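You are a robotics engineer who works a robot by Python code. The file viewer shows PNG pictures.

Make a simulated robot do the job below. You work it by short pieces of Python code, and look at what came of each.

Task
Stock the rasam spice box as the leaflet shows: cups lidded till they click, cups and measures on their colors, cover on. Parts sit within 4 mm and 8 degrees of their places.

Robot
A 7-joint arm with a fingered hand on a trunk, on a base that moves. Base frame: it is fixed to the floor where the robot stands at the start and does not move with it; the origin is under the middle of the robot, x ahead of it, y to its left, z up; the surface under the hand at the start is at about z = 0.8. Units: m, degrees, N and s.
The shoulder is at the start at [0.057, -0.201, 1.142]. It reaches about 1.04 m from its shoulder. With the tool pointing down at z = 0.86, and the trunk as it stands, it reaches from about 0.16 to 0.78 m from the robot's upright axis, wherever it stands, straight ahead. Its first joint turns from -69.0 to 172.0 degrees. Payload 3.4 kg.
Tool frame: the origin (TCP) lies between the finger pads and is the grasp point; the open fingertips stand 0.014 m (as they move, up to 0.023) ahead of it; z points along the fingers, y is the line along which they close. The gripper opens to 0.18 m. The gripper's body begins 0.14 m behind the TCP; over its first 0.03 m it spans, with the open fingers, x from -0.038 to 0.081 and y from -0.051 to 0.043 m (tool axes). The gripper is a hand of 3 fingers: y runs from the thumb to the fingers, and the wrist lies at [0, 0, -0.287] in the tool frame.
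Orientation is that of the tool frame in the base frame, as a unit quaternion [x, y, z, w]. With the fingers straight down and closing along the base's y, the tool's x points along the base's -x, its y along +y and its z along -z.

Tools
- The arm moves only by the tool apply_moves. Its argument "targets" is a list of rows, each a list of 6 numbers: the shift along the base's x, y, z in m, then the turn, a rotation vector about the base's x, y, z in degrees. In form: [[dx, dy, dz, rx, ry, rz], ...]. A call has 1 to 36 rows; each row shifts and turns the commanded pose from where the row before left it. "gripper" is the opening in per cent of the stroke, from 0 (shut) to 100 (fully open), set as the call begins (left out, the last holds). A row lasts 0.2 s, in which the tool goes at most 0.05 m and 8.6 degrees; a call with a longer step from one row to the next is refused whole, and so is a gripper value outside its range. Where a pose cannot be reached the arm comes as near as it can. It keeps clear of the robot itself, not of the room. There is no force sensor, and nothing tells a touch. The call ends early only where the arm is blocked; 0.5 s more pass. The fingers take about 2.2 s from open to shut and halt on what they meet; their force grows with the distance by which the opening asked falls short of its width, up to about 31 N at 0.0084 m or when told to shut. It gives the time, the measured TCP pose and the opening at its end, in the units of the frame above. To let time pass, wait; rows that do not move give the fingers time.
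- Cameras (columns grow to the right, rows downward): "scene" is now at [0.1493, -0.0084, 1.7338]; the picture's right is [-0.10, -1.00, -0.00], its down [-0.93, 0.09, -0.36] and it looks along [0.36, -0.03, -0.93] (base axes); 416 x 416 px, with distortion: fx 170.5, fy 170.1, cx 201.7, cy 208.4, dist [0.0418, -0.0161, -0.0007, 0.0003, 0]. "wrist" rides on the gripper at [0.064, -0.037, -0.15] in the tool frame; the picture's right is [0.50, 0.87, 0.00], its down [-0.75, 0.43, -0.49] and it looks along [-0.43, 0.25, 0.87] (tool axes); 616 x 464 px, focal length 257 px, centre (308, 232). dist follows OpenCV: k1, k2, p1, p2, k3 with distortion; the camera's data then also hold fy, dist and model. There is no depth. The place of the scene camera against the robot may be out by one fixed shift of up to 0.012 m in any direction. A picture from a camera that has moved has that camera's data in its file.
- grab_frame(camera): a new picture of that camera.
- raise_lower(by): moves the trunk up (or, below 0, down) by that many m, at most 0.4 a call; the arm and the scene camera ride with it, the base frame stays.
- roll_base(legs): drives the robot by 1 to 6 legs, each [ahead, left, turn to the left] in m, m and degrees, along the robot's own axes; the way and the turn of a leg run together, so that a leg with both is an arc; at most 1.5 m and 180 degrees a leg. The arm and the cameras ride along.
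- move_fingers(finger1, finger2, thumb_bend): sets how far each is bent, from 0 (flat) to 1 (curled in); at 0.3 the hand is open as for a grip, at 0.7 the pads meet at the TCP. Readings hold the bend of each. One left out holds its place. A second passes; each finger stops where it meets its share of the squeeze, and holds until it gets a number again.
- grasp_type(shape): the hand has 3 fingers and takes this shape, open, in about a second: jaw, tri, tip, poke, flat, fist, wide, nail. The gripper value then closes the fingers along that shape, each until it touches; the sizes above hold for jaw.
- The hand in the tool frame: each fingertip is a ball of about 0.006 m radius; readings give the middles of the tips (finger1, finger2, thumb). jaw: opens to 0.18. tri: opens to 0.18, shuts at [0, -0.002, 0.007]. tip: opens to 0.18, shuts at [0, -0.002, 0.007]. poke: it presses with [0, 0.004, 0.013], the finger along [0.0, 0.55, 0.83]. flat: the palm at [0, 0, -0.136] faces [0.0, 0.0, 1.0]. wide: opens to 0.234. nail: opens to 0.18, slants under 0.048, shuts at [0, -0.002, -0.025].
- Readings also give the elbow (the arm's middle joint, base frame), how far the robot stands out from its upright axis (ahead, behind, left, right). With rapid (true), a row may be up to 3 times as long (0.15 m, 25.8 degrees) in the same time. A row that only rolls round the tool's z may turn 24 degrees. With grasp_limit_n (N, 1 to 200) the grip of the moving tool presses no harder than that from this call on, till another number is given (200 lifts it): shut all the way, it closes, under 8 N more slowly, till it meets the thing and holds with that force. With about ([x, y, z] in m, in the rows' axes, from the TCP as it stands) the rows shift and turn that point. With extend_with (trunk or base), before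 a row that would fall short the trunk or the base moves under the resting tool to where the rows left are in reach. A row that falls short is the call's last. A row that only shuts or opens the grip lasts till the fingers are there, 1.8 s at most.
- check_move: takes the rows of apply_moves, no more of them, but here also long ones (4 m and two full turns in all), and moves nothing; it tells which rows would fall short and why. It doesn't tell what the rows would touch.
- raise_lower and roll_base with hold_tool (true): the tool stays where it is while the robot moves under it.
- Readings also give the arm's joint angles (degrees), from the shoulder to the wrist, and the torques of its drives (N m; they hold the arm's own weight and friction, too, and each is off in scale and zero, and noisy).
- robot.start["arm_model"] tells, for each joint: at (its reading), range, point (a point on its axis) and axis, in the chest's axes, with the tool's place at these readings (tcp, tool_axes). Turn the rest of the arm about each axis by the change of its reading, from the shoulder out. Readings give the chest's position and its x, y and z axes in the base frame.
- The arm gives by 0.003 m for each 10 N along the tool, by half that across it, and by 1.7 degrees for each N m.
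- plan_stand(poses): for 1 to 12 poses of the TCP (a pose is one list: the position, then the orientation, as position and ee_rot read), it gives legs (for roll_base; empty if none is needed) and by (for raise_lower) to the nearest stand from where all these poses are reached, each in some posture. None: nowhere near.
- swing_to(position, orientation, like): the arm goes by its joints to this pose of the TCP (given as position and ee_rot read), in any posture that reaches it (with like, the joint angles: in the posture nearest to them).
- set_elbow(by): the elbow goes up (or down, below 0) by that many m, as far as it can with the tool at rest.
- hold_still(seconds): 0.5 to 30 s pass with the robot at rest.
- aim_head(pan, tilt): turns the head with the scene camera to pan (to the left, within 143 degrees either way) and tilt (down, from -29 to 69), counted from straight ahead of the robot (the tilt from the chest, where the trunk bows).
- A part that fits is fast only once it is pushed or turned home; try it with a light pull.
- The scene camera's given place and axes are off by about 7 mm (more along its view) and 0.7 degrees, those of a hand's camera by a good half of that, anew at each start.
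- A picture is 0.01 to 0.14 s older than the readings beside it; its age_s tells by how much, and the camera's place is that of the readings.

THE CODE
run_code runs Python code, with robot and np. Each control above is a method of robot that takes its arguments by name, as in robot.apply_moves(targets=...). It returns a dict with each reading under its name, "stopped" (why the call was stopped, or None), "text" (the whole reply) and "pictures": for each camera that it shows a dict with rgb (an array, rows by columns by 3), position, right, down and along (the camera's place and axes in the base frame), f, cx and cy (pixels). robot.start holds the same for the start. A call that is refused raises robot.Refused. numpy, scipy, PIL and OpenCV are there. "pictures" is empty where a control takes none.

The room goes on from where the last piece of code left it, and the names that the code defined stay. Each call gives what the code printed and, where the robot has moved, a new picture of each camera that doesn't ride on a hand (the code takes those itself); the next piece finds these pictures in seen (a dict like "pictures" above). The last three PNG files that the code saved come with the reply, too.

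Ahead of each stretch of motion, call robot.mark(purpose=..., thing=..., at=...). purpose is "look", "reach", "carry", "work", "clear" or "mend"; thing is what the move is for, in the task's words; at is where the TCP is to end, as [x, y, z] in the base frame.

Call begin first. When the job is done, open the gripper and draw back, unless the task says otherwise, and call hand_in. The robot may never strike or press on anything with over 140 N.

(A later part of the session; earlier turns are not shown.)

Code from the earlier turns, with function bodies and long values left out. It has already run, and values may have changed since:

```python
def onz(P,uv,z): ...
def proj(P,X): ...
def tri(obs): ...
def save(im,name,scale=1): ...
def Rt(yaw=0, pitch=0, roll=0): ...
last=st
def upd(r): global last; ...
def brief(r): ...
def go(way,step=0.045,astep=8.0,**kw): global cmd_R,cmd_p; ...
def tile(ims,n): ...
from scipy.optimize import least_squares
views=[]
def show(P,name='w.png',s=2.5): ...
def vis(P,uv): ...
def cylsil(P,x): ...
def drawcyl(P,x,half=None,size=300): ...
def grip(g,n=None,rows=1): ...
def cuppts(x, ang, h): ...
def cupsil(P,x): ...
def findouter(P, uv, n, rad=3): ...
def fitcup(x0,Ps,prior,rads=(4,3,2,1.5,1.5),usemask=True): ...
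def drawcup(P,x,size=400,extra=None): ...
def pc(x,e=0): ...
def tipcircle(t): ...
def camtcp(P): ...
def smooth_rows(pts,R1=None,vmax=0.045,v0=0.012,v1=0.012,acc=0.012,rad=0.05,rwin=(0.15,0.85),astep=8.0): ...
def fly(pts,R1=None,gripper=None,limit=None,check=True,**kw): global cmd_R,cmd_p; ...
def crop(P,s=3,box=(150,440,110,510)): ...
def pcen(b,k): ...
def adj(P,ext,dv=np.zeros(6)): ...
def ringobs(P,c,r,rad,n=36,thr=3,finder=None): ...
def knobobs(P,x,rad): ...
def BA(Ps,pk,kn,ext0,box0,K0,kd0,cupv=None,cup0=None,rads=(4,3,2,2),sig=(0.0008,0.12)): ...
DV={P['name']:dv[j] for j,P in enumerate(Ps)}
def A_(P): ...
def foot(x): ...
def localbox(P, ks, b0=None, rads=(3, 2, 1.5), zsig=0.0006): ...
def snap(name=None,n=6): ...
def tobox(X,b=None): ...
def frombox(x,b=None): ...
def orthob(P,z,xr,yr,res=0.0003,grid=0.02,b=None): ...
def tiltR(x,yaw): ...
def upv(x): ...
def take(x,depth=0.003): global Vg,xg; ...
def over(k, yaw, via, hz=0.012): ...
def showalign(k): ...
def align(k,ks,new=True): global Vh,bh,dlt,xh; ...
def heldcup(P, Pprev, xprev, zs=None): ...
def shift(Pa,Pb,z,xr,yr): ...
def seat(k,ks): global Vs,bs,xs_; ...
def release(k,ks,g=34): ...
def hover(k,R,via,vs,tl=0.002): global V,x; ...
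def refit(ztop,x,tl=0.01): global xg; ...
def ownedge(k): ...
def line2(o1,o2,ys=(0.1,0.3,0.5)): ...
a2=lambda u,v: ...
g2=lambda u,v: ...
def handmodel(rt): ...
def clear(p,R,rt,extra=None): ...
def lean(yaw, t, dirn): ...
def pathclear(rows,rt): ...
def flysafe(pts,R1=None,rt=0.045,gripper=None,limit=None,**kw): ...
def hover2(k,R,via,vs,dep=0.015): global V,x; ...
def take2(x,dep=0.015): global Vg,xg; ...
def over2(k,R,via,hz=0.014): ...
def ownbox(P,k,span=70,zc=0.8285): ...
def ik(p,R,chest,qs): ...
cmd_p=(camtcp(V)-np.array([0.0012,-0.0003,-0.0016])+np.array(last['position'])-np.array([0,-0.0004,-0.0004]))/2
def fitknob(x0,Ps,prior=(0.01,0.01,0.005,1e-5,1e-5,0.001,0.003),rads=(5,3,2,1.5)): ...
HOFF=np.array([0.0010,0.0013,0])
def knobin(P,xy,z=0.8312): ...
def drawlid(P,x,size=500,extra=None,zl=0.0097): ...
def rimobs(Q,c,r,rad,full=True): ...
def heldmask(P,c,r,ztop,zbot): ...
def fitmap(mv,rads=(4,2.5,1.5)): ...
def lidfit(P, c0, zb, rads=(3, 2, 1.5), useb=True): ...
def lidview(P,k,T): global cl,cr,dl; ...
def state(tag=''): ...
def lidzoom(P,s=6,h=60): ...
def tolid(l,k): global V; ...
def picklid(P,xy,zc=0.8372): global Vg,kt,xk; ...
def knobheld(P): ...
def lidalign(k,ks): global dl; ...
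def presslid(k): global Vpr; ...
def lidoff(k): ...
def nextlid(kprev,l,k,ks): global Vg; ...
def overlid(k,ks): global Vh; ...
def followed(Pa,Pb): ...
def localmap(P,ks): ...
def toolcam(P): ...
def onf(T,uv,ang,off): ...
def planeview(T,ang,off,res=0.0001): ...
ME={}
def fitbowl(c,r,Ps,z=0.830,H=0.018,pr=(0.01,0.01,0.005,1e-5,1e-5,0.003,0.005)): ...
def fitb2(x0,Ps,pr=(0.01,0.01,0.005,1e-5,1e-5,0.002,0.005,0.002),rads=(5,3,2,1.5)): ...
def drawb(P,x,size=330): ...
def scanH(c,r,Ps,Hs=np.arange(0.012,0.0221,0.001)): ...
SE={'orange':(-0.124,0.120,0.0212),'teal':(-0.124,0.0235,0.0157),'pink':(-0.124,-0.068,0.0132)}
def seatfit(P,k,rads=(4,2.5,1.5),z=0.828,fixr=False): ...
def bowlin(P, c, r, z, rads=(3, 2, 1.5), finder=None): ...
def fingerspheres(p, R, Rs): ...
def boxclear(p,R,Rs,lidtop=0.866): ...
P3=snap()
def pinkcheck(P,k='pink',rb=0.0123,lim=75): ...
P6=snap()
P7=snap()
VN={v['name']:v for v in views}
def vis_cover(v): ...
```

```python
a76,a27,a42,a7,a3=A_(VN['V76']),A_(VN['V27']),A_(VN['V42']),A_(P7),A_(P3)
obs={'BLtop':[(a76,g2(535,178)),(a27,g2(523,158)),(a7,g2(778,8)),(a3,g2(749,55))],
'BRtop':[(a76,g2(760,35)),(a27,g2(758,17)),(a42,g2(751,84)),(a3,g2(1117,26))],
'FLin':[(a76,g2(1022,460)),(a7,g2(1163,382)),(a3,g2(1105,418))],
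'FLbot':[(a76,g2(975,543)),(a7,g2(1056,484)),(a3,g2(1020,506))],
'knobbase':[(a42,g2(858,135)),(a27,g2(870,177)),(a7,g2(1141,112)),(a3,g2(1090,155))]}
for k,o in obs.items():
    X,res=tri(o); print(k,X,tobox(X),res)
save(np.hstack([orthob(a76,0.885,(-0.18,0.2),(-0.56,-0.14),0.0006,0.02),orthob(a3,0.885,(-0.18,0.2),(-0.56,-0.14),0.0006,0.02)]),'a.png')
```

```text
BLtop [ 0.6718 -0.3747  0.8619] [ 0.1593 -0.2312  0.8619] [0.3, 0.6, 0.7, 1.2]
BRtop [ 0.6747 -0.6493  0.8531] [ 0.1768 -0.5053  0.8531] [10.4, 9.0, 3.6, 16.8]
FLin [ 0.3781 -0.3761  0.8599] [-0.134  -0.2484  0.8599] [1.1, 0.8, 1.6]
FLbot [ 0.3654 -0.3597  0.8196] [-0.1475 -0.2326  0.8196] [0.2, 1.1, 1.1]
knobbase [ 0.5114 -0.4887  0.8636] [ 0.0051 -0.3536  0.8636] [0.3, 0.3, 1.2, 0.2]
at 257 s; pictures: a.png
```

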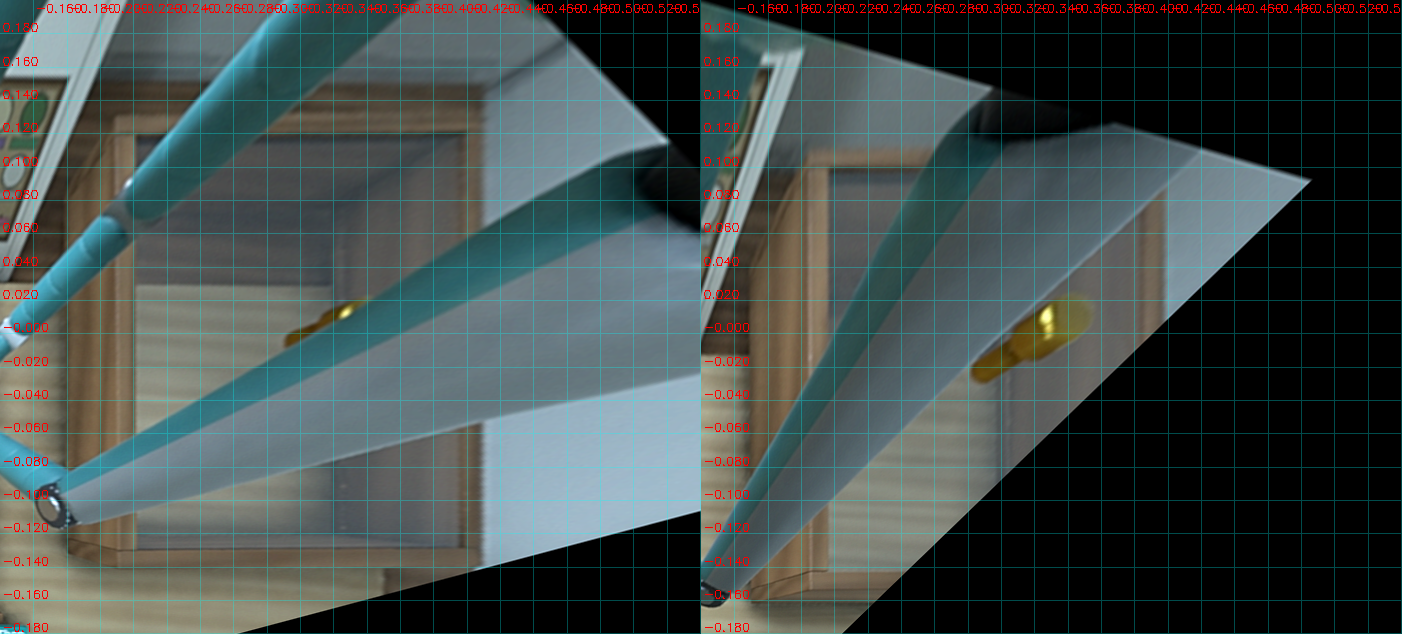

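```python
def hubclear(p,R,Rs):
    # clearance of the fingers to the box's outside and the cover while picking
    res=[1]*3; cv=[1]*3
    for i,c,r in fingerspheres(p,R,Rs):
        b=tobox(c)
        d=np.linalg.norm([max(-0.165-b[0],0),max(abs(b[1])-0.154,0),max(b[2]-0.8425,0)])-r; res[i]=min(res[i],d)
        d=np.linalg.norm([max(-0.149-b[0],0),max(b[1]+0.231,0),max(b[2]-0.863,0)])-r; cv[i]=min(cv[i],d)
    return np.round(np.array(res)*1000,1),np.round(np.array(cv)*1000,1)
for P in (P3,P7):
    ct=bowlin(P,ME['teal'][:2],0.0148,0.8262)
save(np.vstack([orthob(A_(P),0.8258,(-0.24,-0.15),(-0.21,0.04),0.00018,0.01) for P in (P3,P7)]),'a.png')
for yaw in (-63,-60,-57):
    R=Rt(yaw); off=R.apply([np.cos(np.radians(30)),np.sin(np.radians(30)),0])*-0.0093
    print(yaw,'pick',hubclear(frombox([-0.2105,-0.1265,0.8303])+off,R,[0.034,0.018,0.018]))
    for Rs in ([0.0275,0.0125,0.0125],[0.032,0.0165,0.0165]): print('   place',boxclear(frombox([-0.1245,0.0235,0.8434])+off,R,Rs))
```

```text
rim ridge centre [ 0.3084 -0.2504  0.8262] box [-0.2103 -0.1266] r 0.0142 n 41 res 0.06
rim ridge centre [ 0.3066 -0.2497  0.8262] box [-0.2121 -0.126 ] r 0.0142 n 42 res 0.1
-63 pick (array([35. ,  3.2, 55.1]), array([137.1,  53.7, 106.5]))
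   place {'deck': [np.float64(2.4), np.float64(2.4), np.float64(2.4)], 'cup': [np.float64(46.9), np.float64(14.2), np.float64(65.4)], 'pin': [np.float64(11.2), np.float64(13.4), np.float64(13.7)], 'rim': [np.float64(24.0), np.float64(39.3), np.float64(3.5)]}
   place {'deck': [np.float64(2.4), np.float64(2.4), np.float64(2.4)], 'cup': [np.float64(47.7), np.float64(11.0), np.float64(69.3)], 'pin': [np.float64(8.3), np.float64(12.8), np.float64(13.1)], 'rim': [np.float64(24.0), np.float64(42.8), np.float64(0.7)]}
-60 pick (array([36.6,  1.6, 54.1]), array([137.6,  57. , 104.9]))
   place {'deck': [np.float64(2.4), np.float64(2.4), np.float64(2.4)], 'cup': [np.float64(48.2), np.float64(14.1), np.float64(64.7)], 'pin': [np.float64(10.5), np.float64(14.7), np.float64(12.5)], 'rim': [np.float64(22.6), np.float64(40.1), np.float64(4.5)]}
   place {'deck': [np.float64(2.4), np.float64(2.4), np.float64(2.4)], 'cup': [np.float64(49.1), np.float64(10.9), np.float64(68.6)], 'pin': [np.float64(7.5), np.float64(14.1), np.float64(11.7)], 'rim': [np.float64(22.4), np.float64(43.7), np.float64(1.8)]}
-57 pick (array([38.2,  0.4, 53.1]), array([138.1,  60.4, 103.4]))
   place {'deck': [np.float64(2.4), np.float64(2.4), np.float64(2.4)], 'cup': [np.float64(49.4), np.float64(14.2), np.float64(64.1)], 'pin': [np.float64(10.0), np.float64(16.0), np.float64(11.3)], 'rim': [np.float64(21.2), np.float64(40.9), np.float64(5.5)]}
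   place {'deck': [np.float64(2.4), np.float64(2.4), np.float64(2.4)], 'cup': [np.float64(50.6), np.float64(11.2), np.float64(67.9)], 'pin': [np.float64(6.8), np.float64(15.5), np.float64(10.2)], 'rim': [np.float64(20.7), np.float64(44.6), np.float64(3.0)]}
at 257 s; pictures: a.png
```

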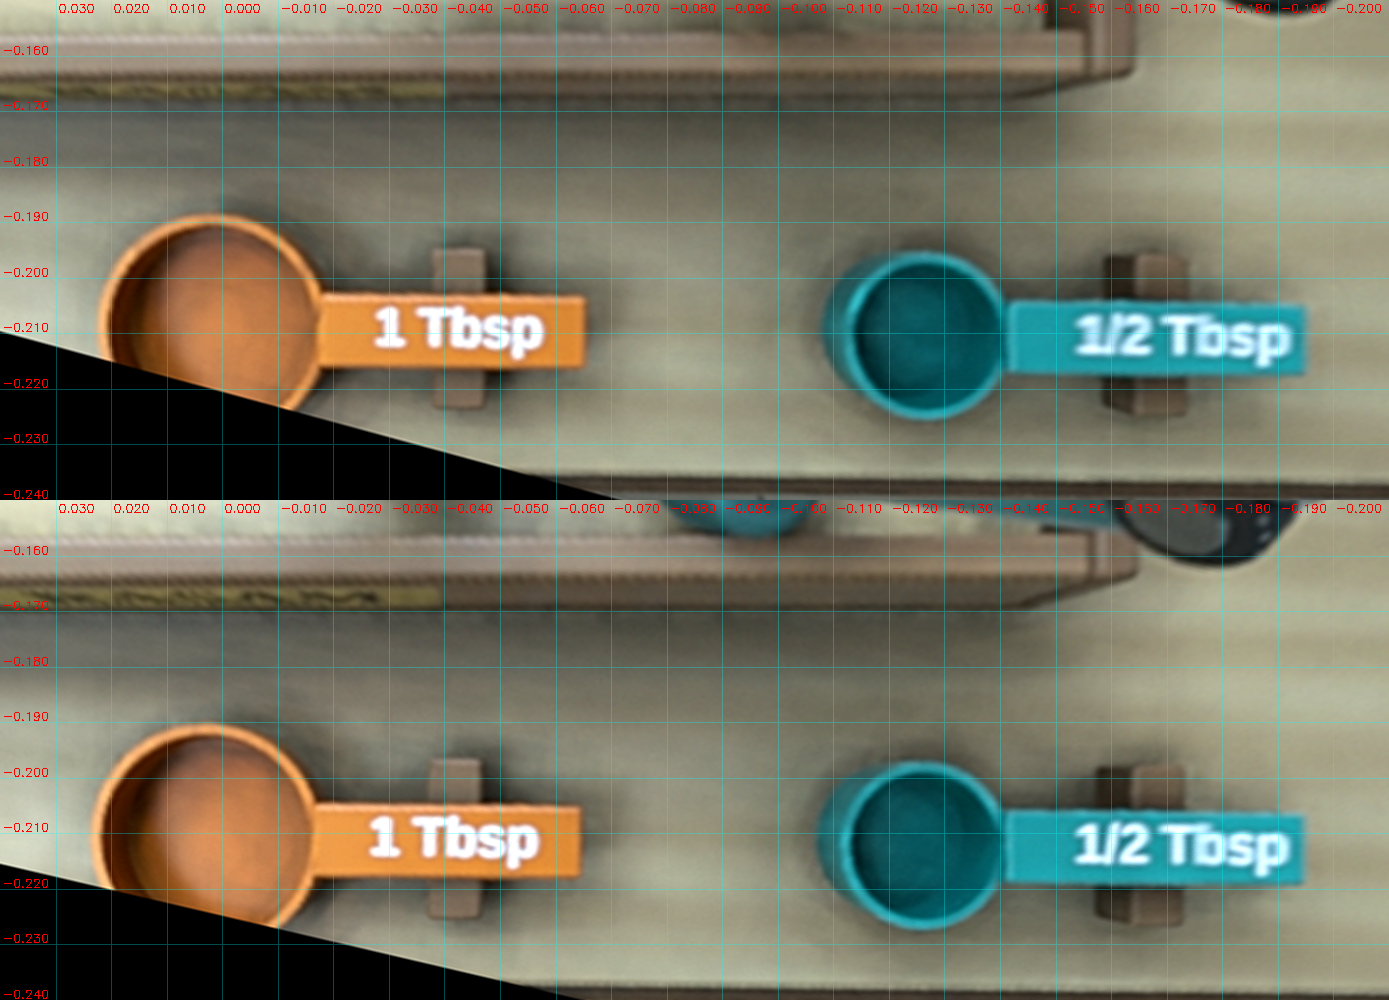

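```python
print(camtcp(P7)-cmd_p)
R1=Rt(-62); e1=np.array([np.cos(np.radians(30)),np.sin(np.radians(30)),0])
cT=frombox([-0.211,-0.1263,0.8262]); tgt=cT-R1.apply(e1)*0.0093-R1.apply(HOFF)-[0.0025,0.0003,0]; tgt[2]=0.858
p0=cmd_p.copy()
robot.mark(purpose='reach',thing='teal 1/2 Tbsp measure',at=[*tgt[:2].round(4).tolist(),0.832])
fly([p0+[0,0,0.036],np.r_[tgt[:2],0.880],tgt],R1,v0=0.008,v1=0.01,rad=0.02,rwin=(0.3,0.85))
r=upd(robot.move_fingers(finger1=0.578,finger2=0.65,thumb_bend=0.65)); brief(r); print(r['bend'],r['fingertips'])
T1=snap(); show(T1,s=2)
ct=bowlin(T1,cT,0.0148,0.8262); print(T1['tR'].inv().apply(ct-camtcp(T1))-HOFF)
```

```text
[ 0.0025  0.0005 -0.0015]
t 258.5 p [ 0.3068 -0.2617  0.8562] err mm [ 2.6 -0.5 -1.8] rot err [-0.1  0.2 -0. ] grip 0.031 q [82.4, 85.2, -74.4, 135.8, 89.7, -92.0, 22.9] base [-0.12, 0.1146, 0.6]
t 259.3 p [ 0.3069 -0.2617  0.8561] err mm [ 2.7 -0.5 -1.9] rot err [-0.1  0.2 -0. ] grip 0.0311 q [82.4, 85.2, -74.4, 135.7, 89.7, -92.0, 22.8] base [-0.1199, 0.1146, 0.6]
[0.57, 0.65, 0.66] [[0.03, 0.0181, 0.0069], [-0.0152, 0.0089, 0.0073], [0.0, -0.0166, 0.008]]
rim ridge centre [ 0.3066 -0.2495  0.8262] box [-0.2121 -0.1258] r 0.0143 n 29 res 0.09
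[0.0089 0.0031 0.029 ]
at 259 s; pictures: scene, w.png
```

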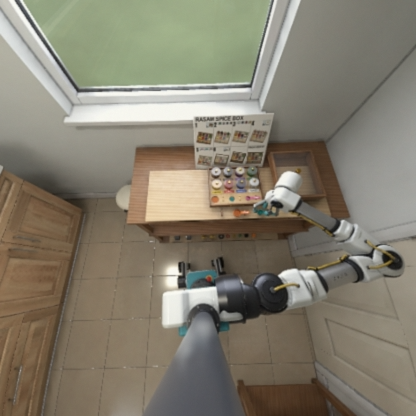

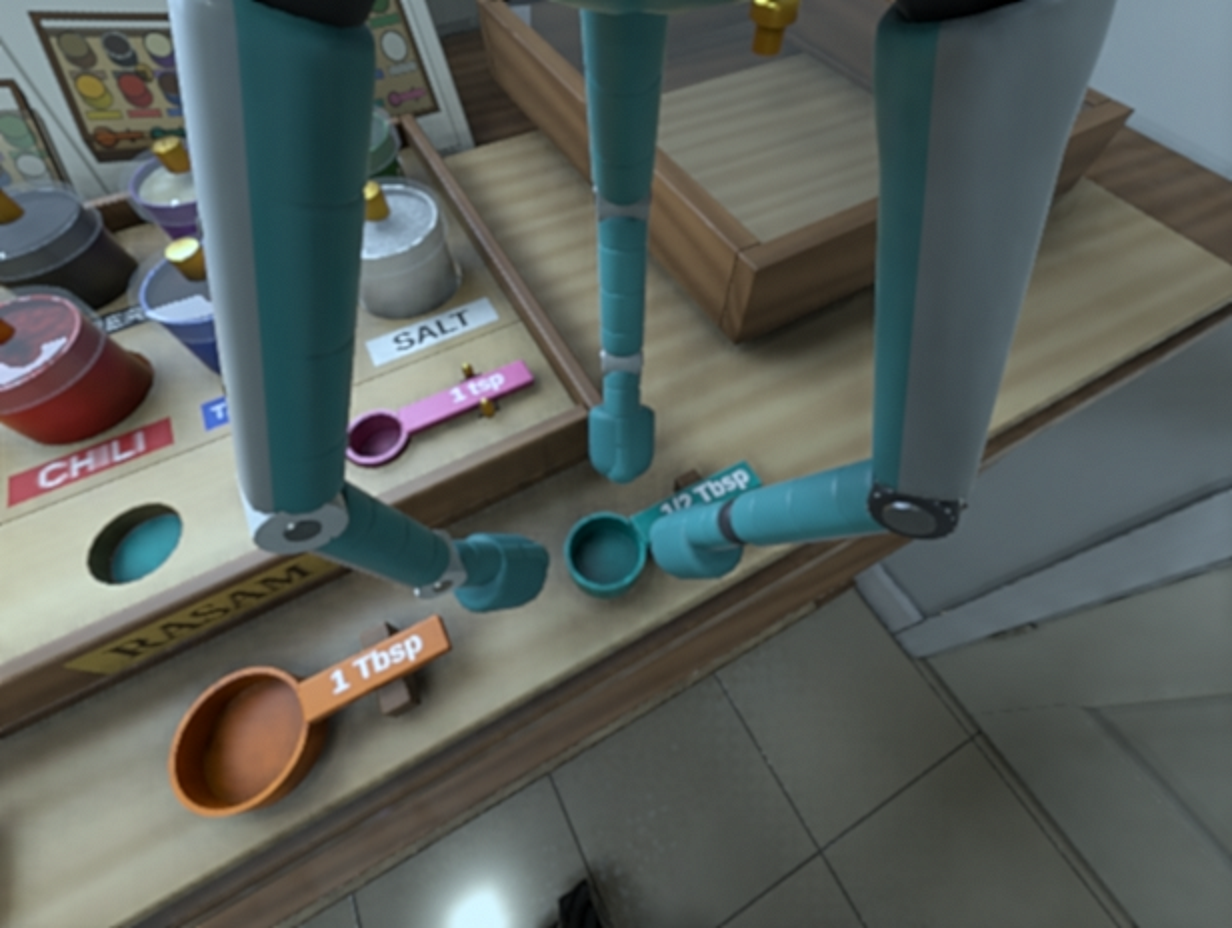

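```python
e=T1['tR'].inv().apply(ct-camtcp(T1))-HOFF; d=T1['tR'].apply(np.r_[e[:2]-0.0093*e1[:2],0]); d[2]=0; print(d)
go([(cmd_p+d+[0,0,-0.009],None),(cmd_p+d+[0,0,-0.019],None),(cmd_p+d+[0,0,-0.0262],None)])
print(last['bend'],last['fingertips'])
T2=snap(); save(tile([lidzoom(T1,5,80),lidzoom(T2,5,80)],2),'z.png')
ct2=bowlin(T2,ct,0.0148,0.8262); print(T2['tR'].inv().apply(ct2-camtcp(T2))-HOFF)
```

```text
[-0.0017 -0.      0.    ]
t 260.4 p [ 0.3043 -0.2619  0.8304] err mm [ 1.9 -0.7 -1.4] rot err [-0.1  0.2 -0. ] grip 0.0314 q [79.5, 85.6, -76.2, 136.0, 86.2, -88.8, 22.8] base [-0.1199, 0.1146, 0.6]
[0.57, 0.65, 0.66] [[0.03, 0.0181, 0.0069], [-0.0152, 0.0089, 0.0073], [0.0, -0.0166, 0.008]]
rim ridge centre [ 0.3062 -0.2506  0.8262] box [-0.2125 -0.1268] r 0.0143 n 41 res 0.12
[0.0077 0.0055 0.0041]
at 260 s; pictures: scene, z.png
```

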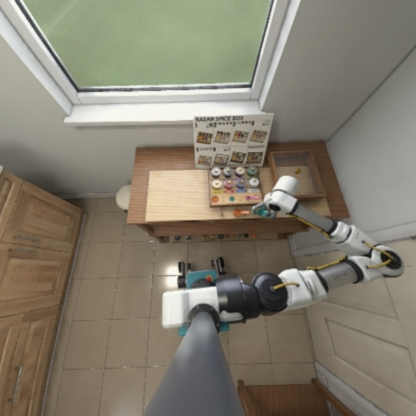

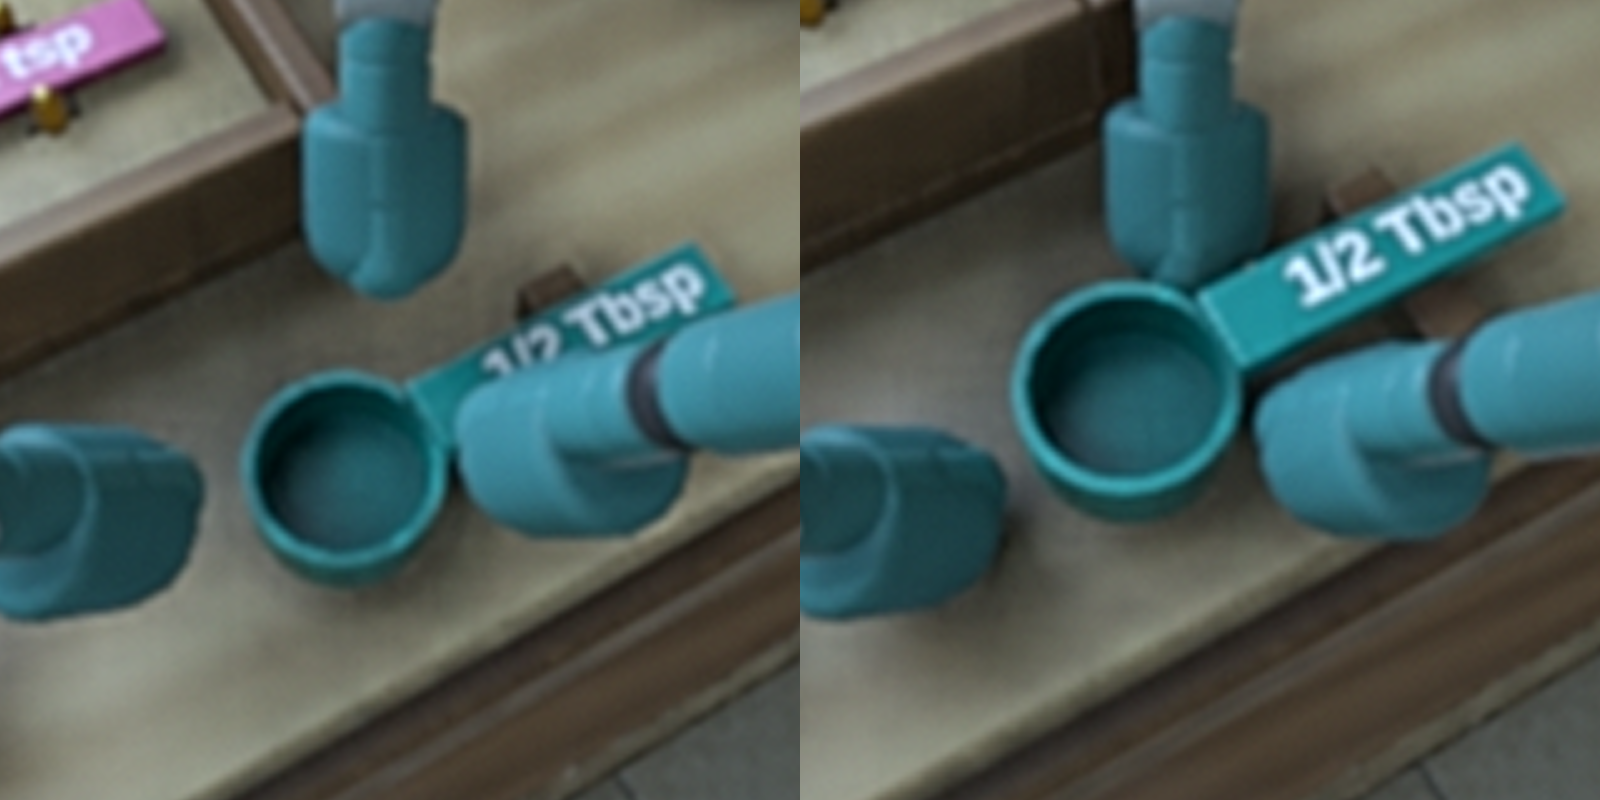

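```python
r=upd(robot.move_fingers(finger1=0.622,finger2=0.69,thumb_bend=0.69)); brief(r); print(r['bend'],r['fingertips'])
T3=snap(); save(tile([lidzoom(T2,5,80),lidzoom(T3,5,80)],2),'z.png')
ct3=bowlin(T3,ct2,0.0148,0.8262); print(T3['tR'].inv().apply(ct3-camtcp(T3))-HOFF)
save(orthob(A_(T3),0.8258,(-0.25,-0.15),(-0.21,-0.08),0.00012,0.01),'a.png')
```

```text
t 261.4 p [ 0.3042 -0.2618  0.8307] err mm [ 1.8 -0.6 -1.1] rot err [-0.1  0.2 -0. ] grip 0.0213 q [79.5, 85.6, -76.2, 136.0, 86.2, -88.8, 22.8] base [-0.1199, 0.1146, 0.6]
[0.59, 0.67, 0.69] [[0.0259, 0.0147, 0.008], [-0.0115, 0.0068, 0.0084], [0.0, -0.0117, 0.0096]]
rim ridge centre [ 0.3067 -0.2495  0.8262] box [-0.212  -0.1257] r 0.0143 n 33 res 0.1
[0.0083 0.0065 0.0043]
at 261 s; pictures: scene, z.png, a.png
```

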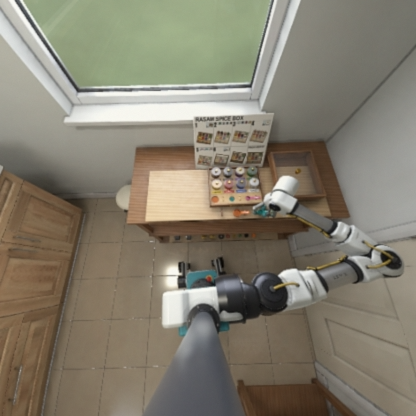

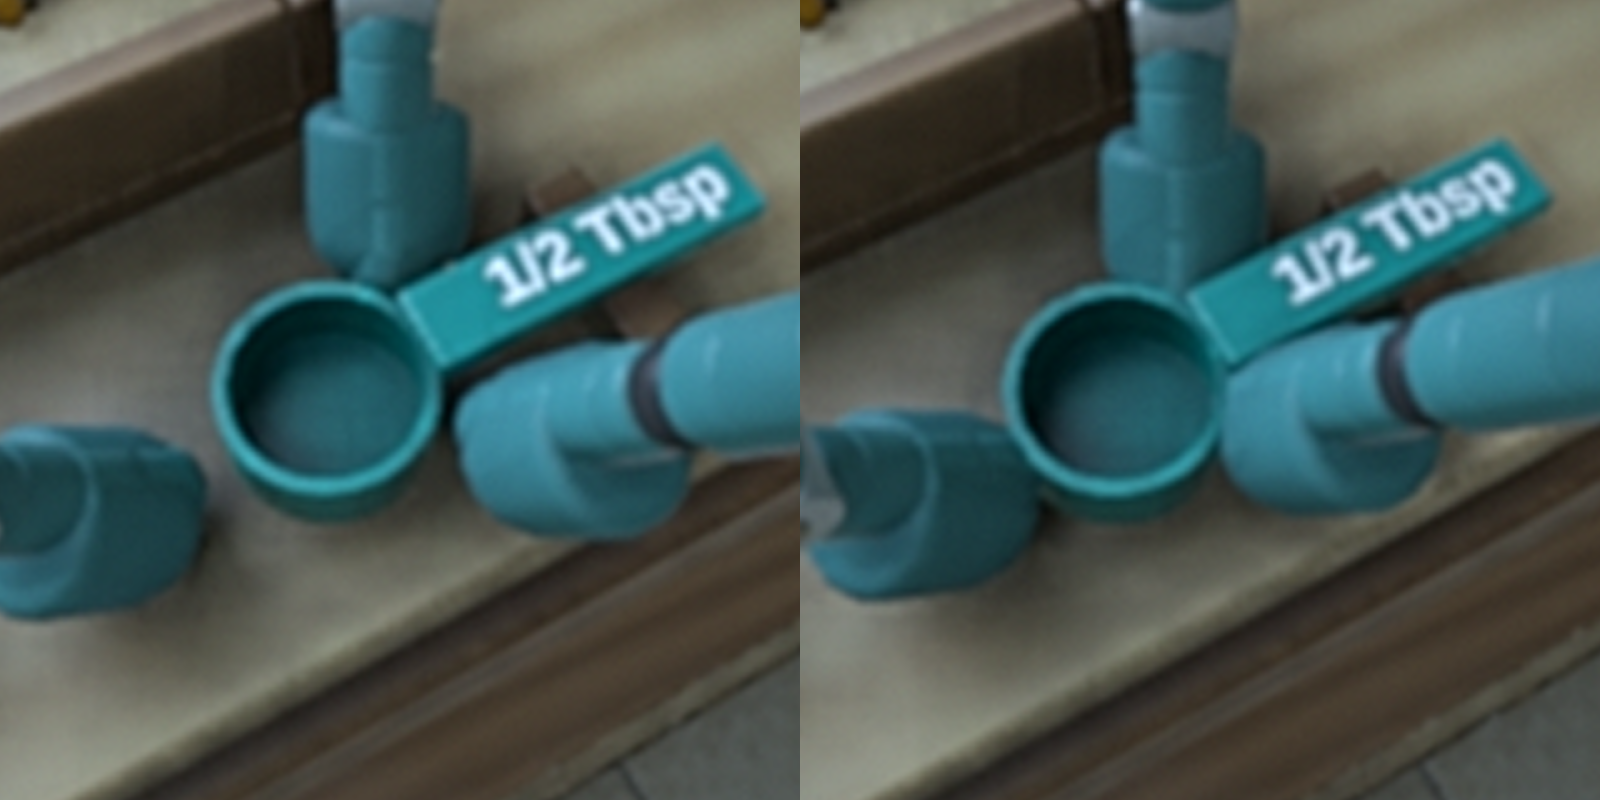

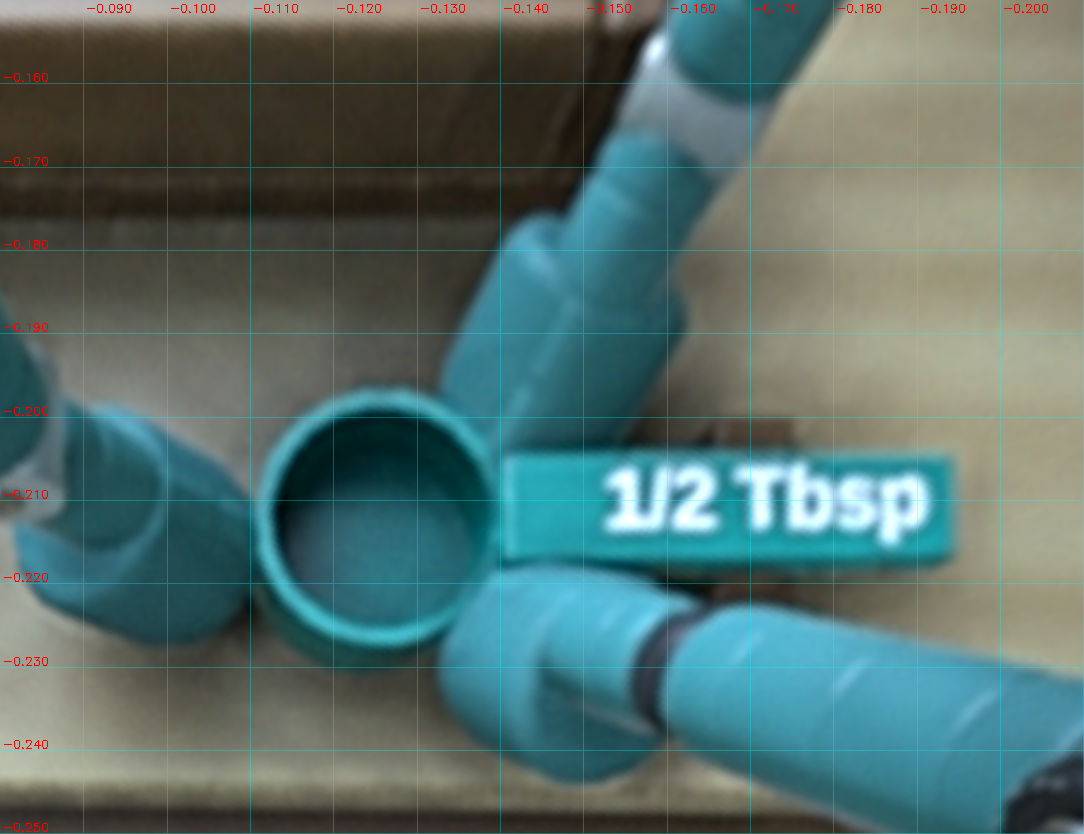

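```python
bt=T3['tR'].inv().apply(ct3-camtcp(T3)); R1=Rt(-62.3)
s=frombox([-0.1255,0.024,0.862]); tgt=s-np.r_[R1.apply(bt)[:2],0]-[0.0028,0.0003,0]
robot.mark(purpose='carry',thing='teal 1/2 Tbsp measure',at=[*tgt[:2].round(4).tolist(),0.845])
p0=cmd_p.copy()
fly([p0+[0,0,0.056],np.r_[tgt[:2],0.888],tgt],R1,v0=0.006,v1=0.008,rad=0.03,rwin=(0.25,0.8))
print(last['bend'],last['fingertips'])
T4=snap(); show(T4,s=2); save(tile([lidzoom(T3,5,80),lidzoom(T4,5,80)],2),'z.png')
```

```text
t 263.7 p [ 0.3984 -0.116   0.8595] err mm [ 2.7  0.7 -2.5] rot err [-0.1  0.2  0.3] grip 0.0212 q [88.6, 58.7, -78.3, 125.8, 88.8, -96.5, 39.1] base [-0.1199, 0.1145, 0.6]
[0.59, 0.67, 0.69] [[0.0259, 0.0147, 0.008], [-0.0115, 0.0068, 0.0084], [-0.0002, -0.0106, 0.0089]]
at 264 s; pictures: scene, w.png, z.png
```

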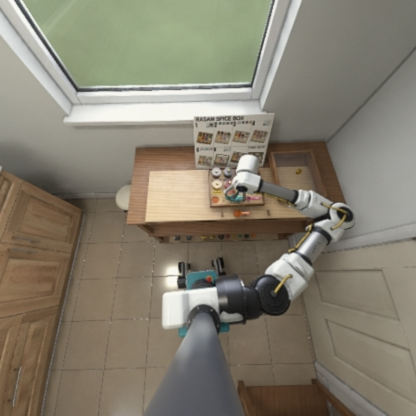

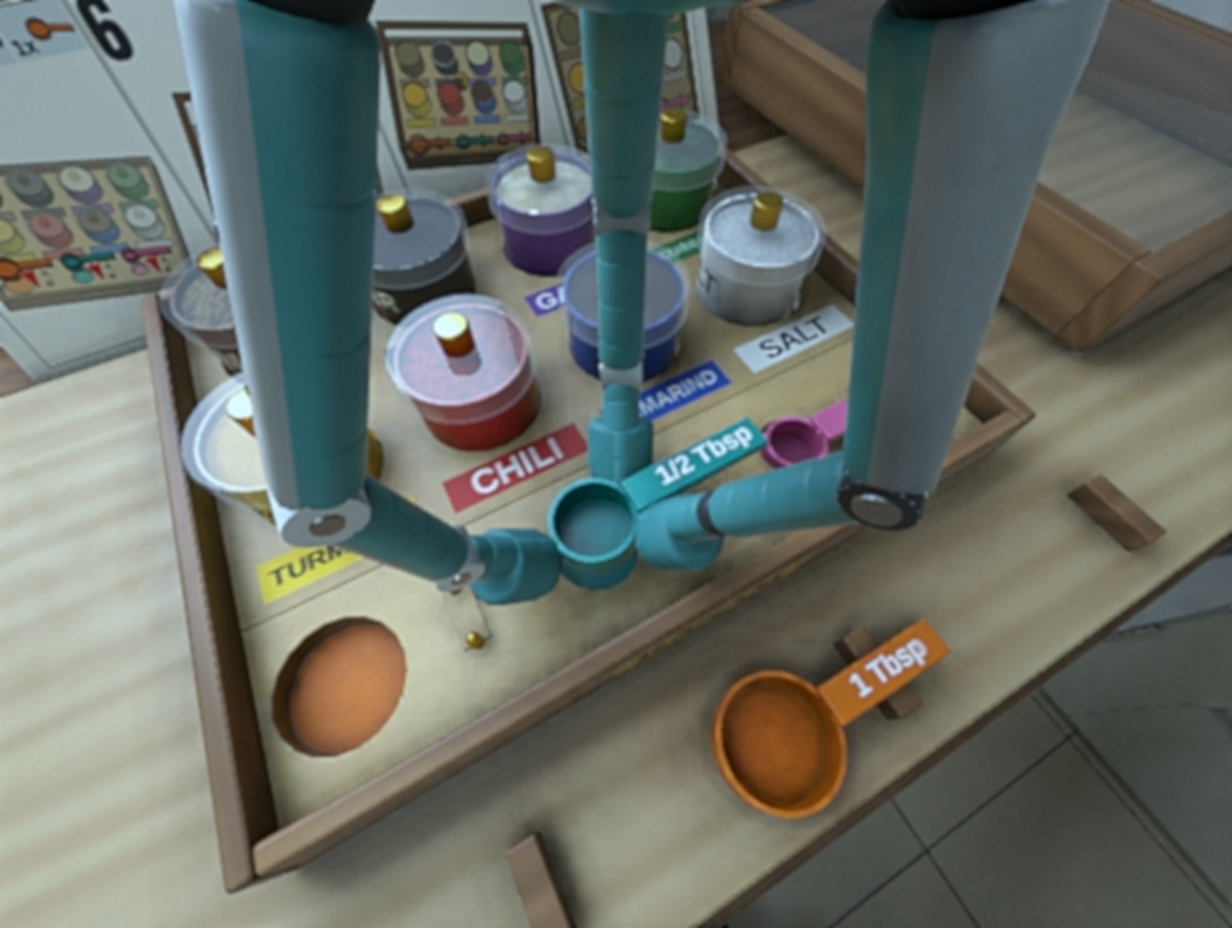

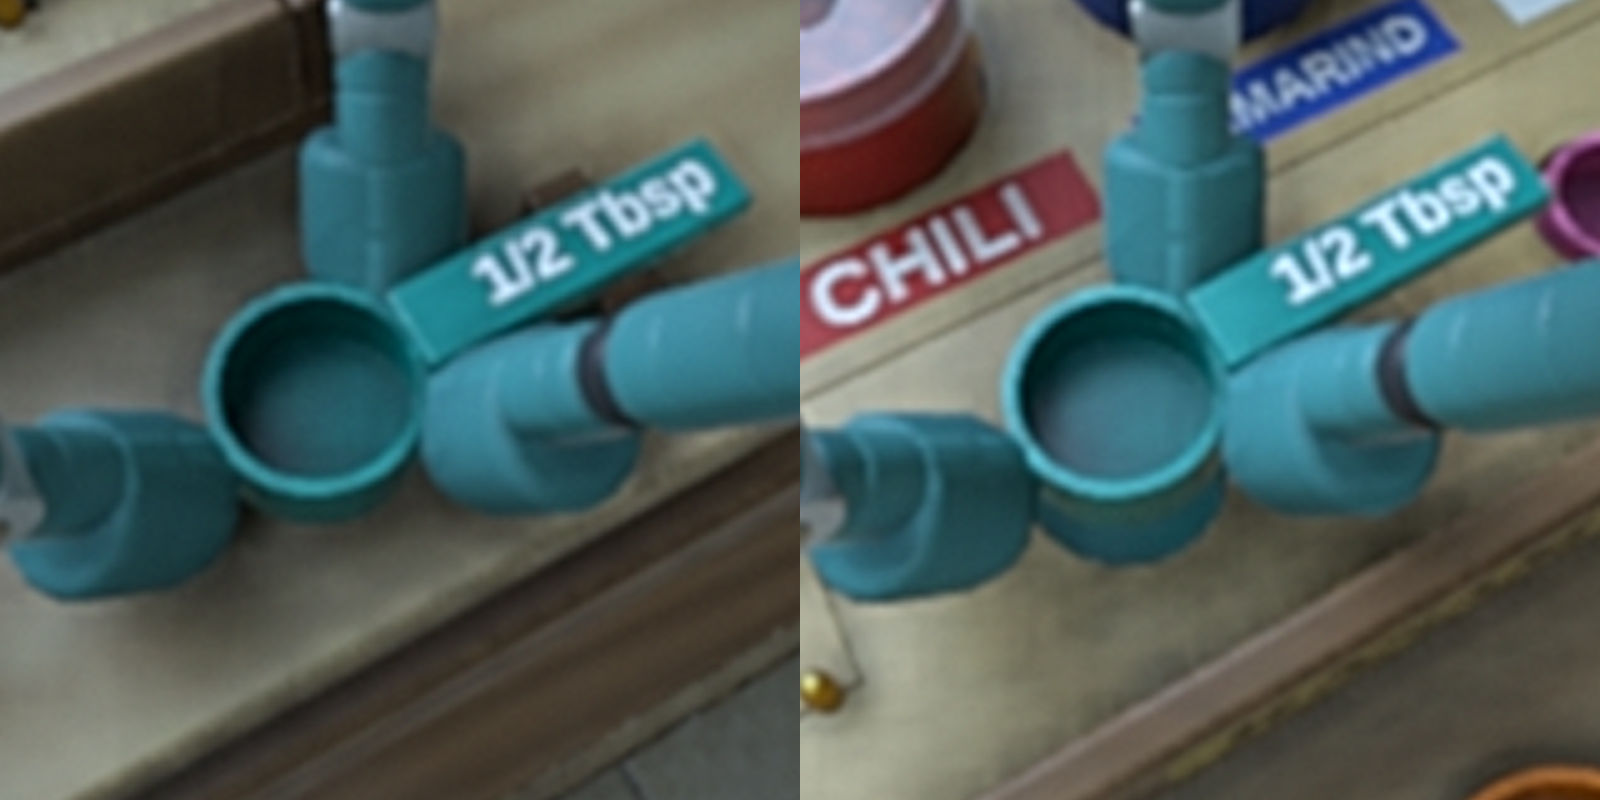

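```python
def neararc(P,k,lim=70,z=0.828,c=None):
    Q=A_(P); Q['mask']=np.zeros_like(P['mask']); c=frombox([*SE[k][:2],z]) if c is None else c; r=SE[k][2]+0.0001
    for rad in (3,2):
        A,e,n=ringobs(Q,c,r,rad,n=90); d=Q['position'][:2]-c[:2]; a0=np.arctan2(d[1],d[0]); da=np.degrees(np.abs((A-a0+np.pi)%(2*np.pi)-np.pi)); ok=da<lim
        X=onz(Q,e[ok],z)[:,:2]; o=least_squares(lambda u:(np.linalg.norm(X-u,axis=1)-r)*1000,c[:2],loss='cauchy',f_scale=0.3,x_scale=0.001); c=np.r_[o.x,z]
    print(k,'seat',c,tobox(c),ok.sum(),np.round(o.fun,1)); return c
cb=camtcp(T4)+T4['tR'].apply(bt); c4=bowlin(T4,cb,0.0148,cb[2]); print(T4['tR'].inv().apply(c4-camtcp(T4)),bt)
sp=neararc(T4,'teal',60); c,r_,n=seatfit(T4,'orange'); print(tobox(c),r_,n)
save(orthob(A_(T4),c4[2]-0.0005,(-0.17,-0.08),(-0.08,0.13),0.00016,0.01),'b.png')
co=bowlin(T4,ME['orange'][:2],0.0207,0.8262)
```

```text
rim ridge centre [ 0.4028 -0.1036  0.8548] box [-0.1238  0.0251] r 0.0144 n 37 res 0.08
[0.0095 0.008  0.0043] [0.0093 0.0078 0.0043]
teal seat [ 0.4015 -0.1036  0.828 ] [-0.1251  0.025   0.828 ] 30 [-0.2  0.2  0.1 -0.  -0.1  0.   0.1 -0.1  0.1 -0.2  0.1  0.1 -0.  -0.1 -0.1  0.   0.2 -0.1  0.1 -0.2  0.2  0.1 -0.  -0.1 -0.  -0.1 -0.1 -0.1  0.1
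  0.2]
[-0.1251  0.1217  0.828 ] 0.021420556212852816 48
rim ridge centre [ 0.3163 -0.1202  0.8262] box [-0.2093  0.0039] r 0.0197 n 44 res 0.1
at 264 s; pictures: b.png
```

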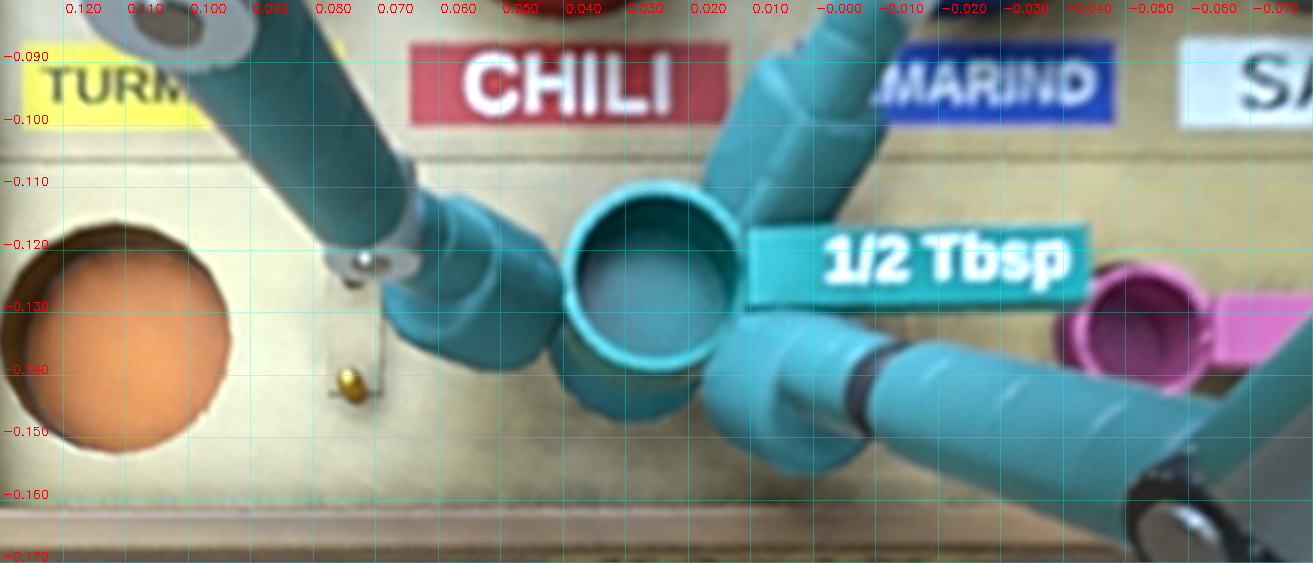

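```python
bt=T4['tR'].inv().apply(c4-camtcp(T4)); d=np.r_[sp[:2]-c4[:2],0]
go([(cmd_p+d+[0,0,-0.005],None),(cmd_p+d+[0,0,-0.0105],None),(cmd_p+d+[0,0,-0.015],None)])
print(last['bend'],last['fingertips'])
T5=snap(); save(tile([lidzoom(T4,5,80),lidzoom(T5,5,80)],2),'z.png')
cb=camtcp(T5)+T5['tR'].apply(bt); c5=bowlin(T5,cb,0.0148,cb[2]); print(T5['tR'].inv().apply(c5-camtcp(T5)),bt)
c,r_,n=seatfit(T5,'orange'); print(tobox(c),r_,n)
save(orthob(A_(T5),c5[2]-0.0005,(-0.17,-0.08),(-0.08,0.13),0.00016,0.01),'b.png')
```

```text
t 264.7 p [ 0.3969 -0.1158  0.8452] err mm [ 2.5  0.8 -1.8] rot err [-0.1  0.2  0.3] grip 0.0212 q [87.1, 58.9, -79.0, 126.2, 87.1, -95.3, 39.1] base [-0.1199, 0.1146, 0.6]
[0.59, 0.67, 0.69] [[0.0259, 0.0147, 0.008], [-0.0115, 0.0068, 0.0084], [-0.0002, -0.0106, 0.0089]]
rim ridge centre [ 0.4001 -0.1048  0.8408] box [-0.1265  0.0238] r 0.0143 n 36 res 0.07
[0.0093 0.0082 0.0043] [0.0095 0.008  0.0043]
[-0.1254  0.1209  0.828 ] 0.02148986853896192 48
at 265 s; pictures: scene, z.png, b.png
```

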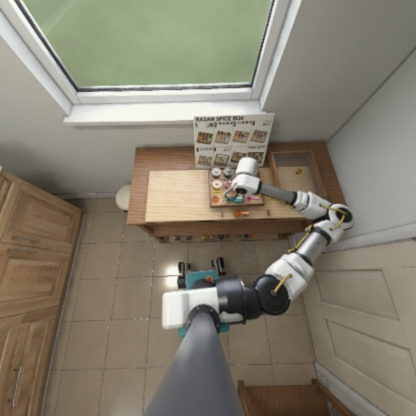

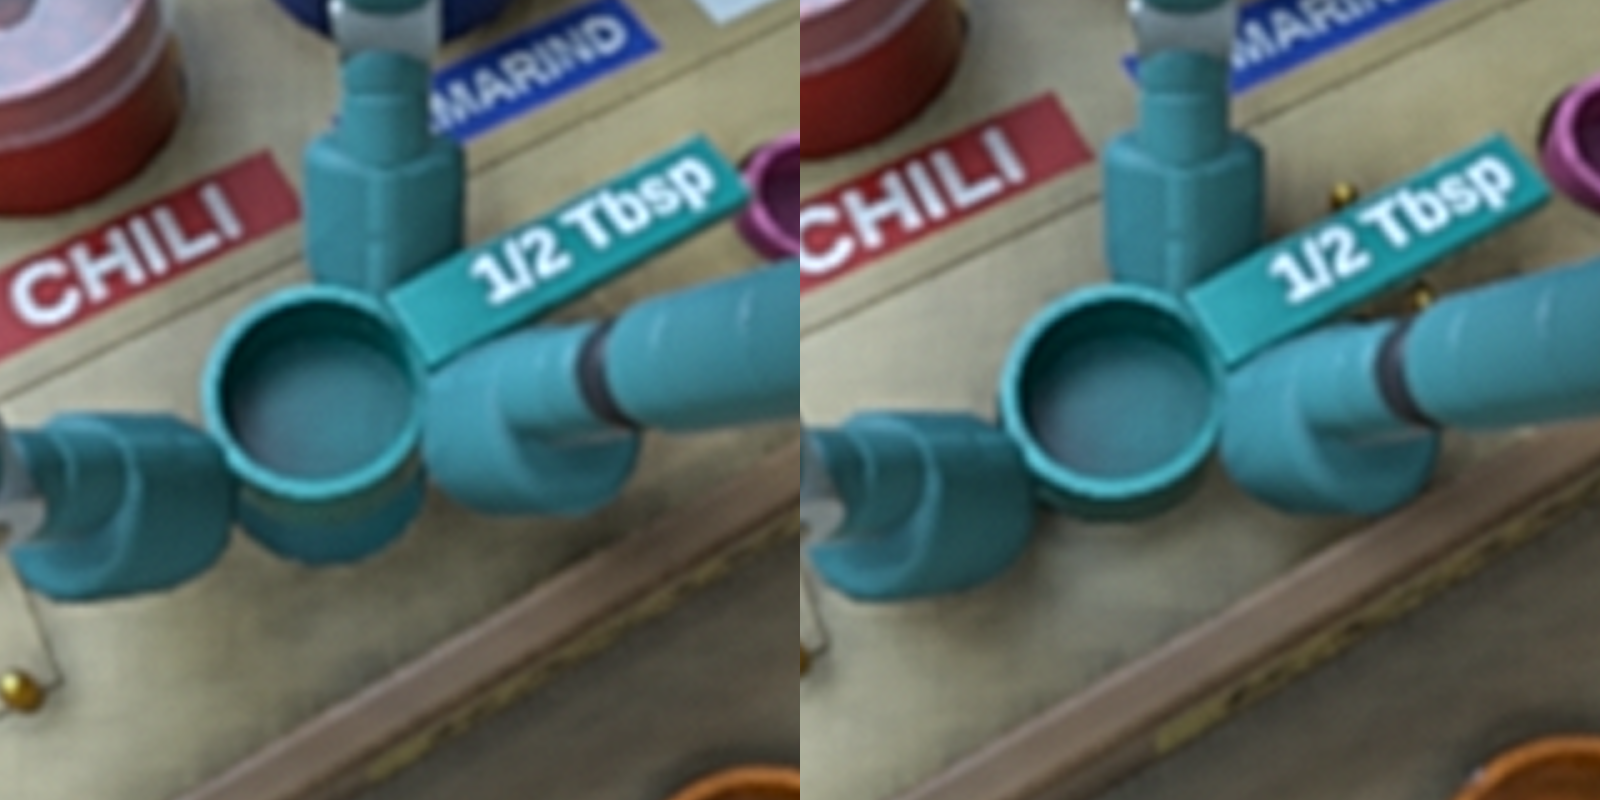

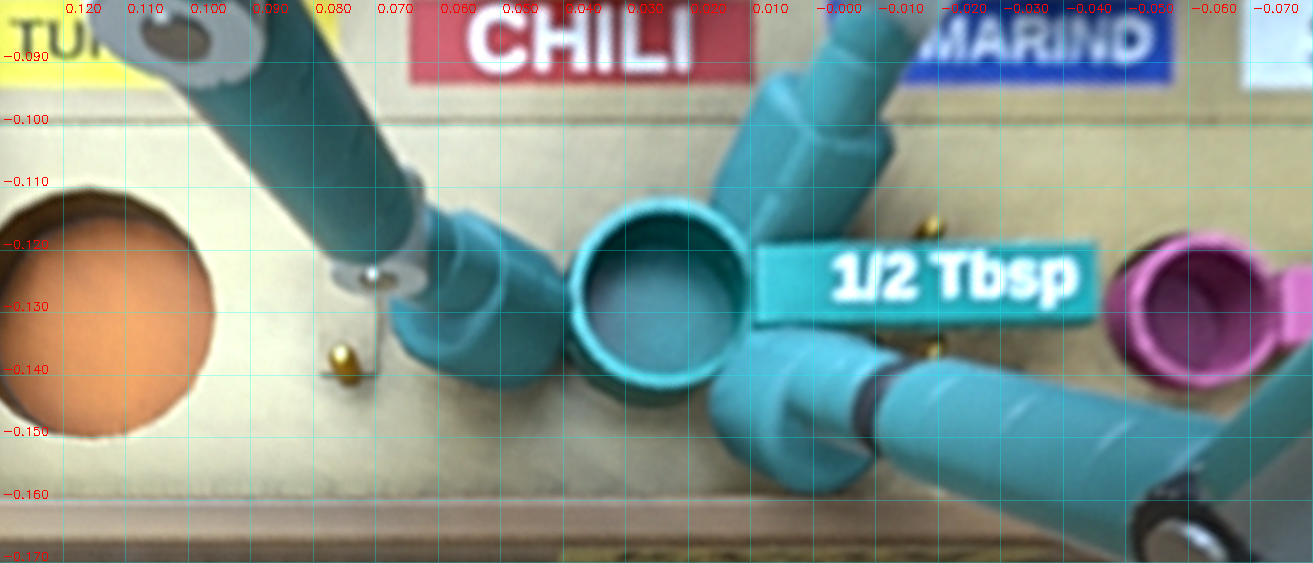

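```python
print(boxclear(camtcp(T5)+T5['tR'].apply(HOFF)+[0.001,0,-0.002],T5['tR'],[0.035,0.0176,0.015]))
robot.mark(purpose='clear',thing='teal 1/2 Tbsp measure',at=(cmd_p+[0,0,0.036]).round(4).tolist())
r=upd(robot.move_fingers(finger1=0.578,finger2=0.65,thumb_bend=0.658)); brief(r); print(r['bend'],r['fingertips'])
T6=snap(); save(tile([lidzoom(T5,5,80),lidzoom(T6,5,80)],2),'z.png')
save(orthob(A_(T6),0.833,(-0.17,-0.08),(-0.08,0.13),0.00016,0.01),'b.png')
```

```text
{'deck': [np.float64(2.1), np.float64(2.1), np.float64(2.2)], 'cup': [np.float64(51.3), np.float64(11.2), np.float64(70.6)], 'pin': [np.float64(5.3), np.float64(11.2), np.float64(12.9)], 'rim': [np.float64(20.7), np.float64(41.3), np.float64(-0.2)]}
t 266.1 p [ 0.3971 -0.116   0.8451] err mm [ 2.7  0.6 -1.9] rot err [-0.1  0.1  0.3] grip 0.033 q [87.1, 59.0, -79.0, 126.2, 86.9, -95.3, 39.2] base [-0.1199, 0.1146, 0.6]
[0.57, 0.66, 0.65] [[0.0297, 0.0186, 0.0081], [-0.0115, 0.0068, 0.0084], [-0.0004, -0.0197, 0.0088]]
at 266 s; pictures: scene, z.png, b.png
```

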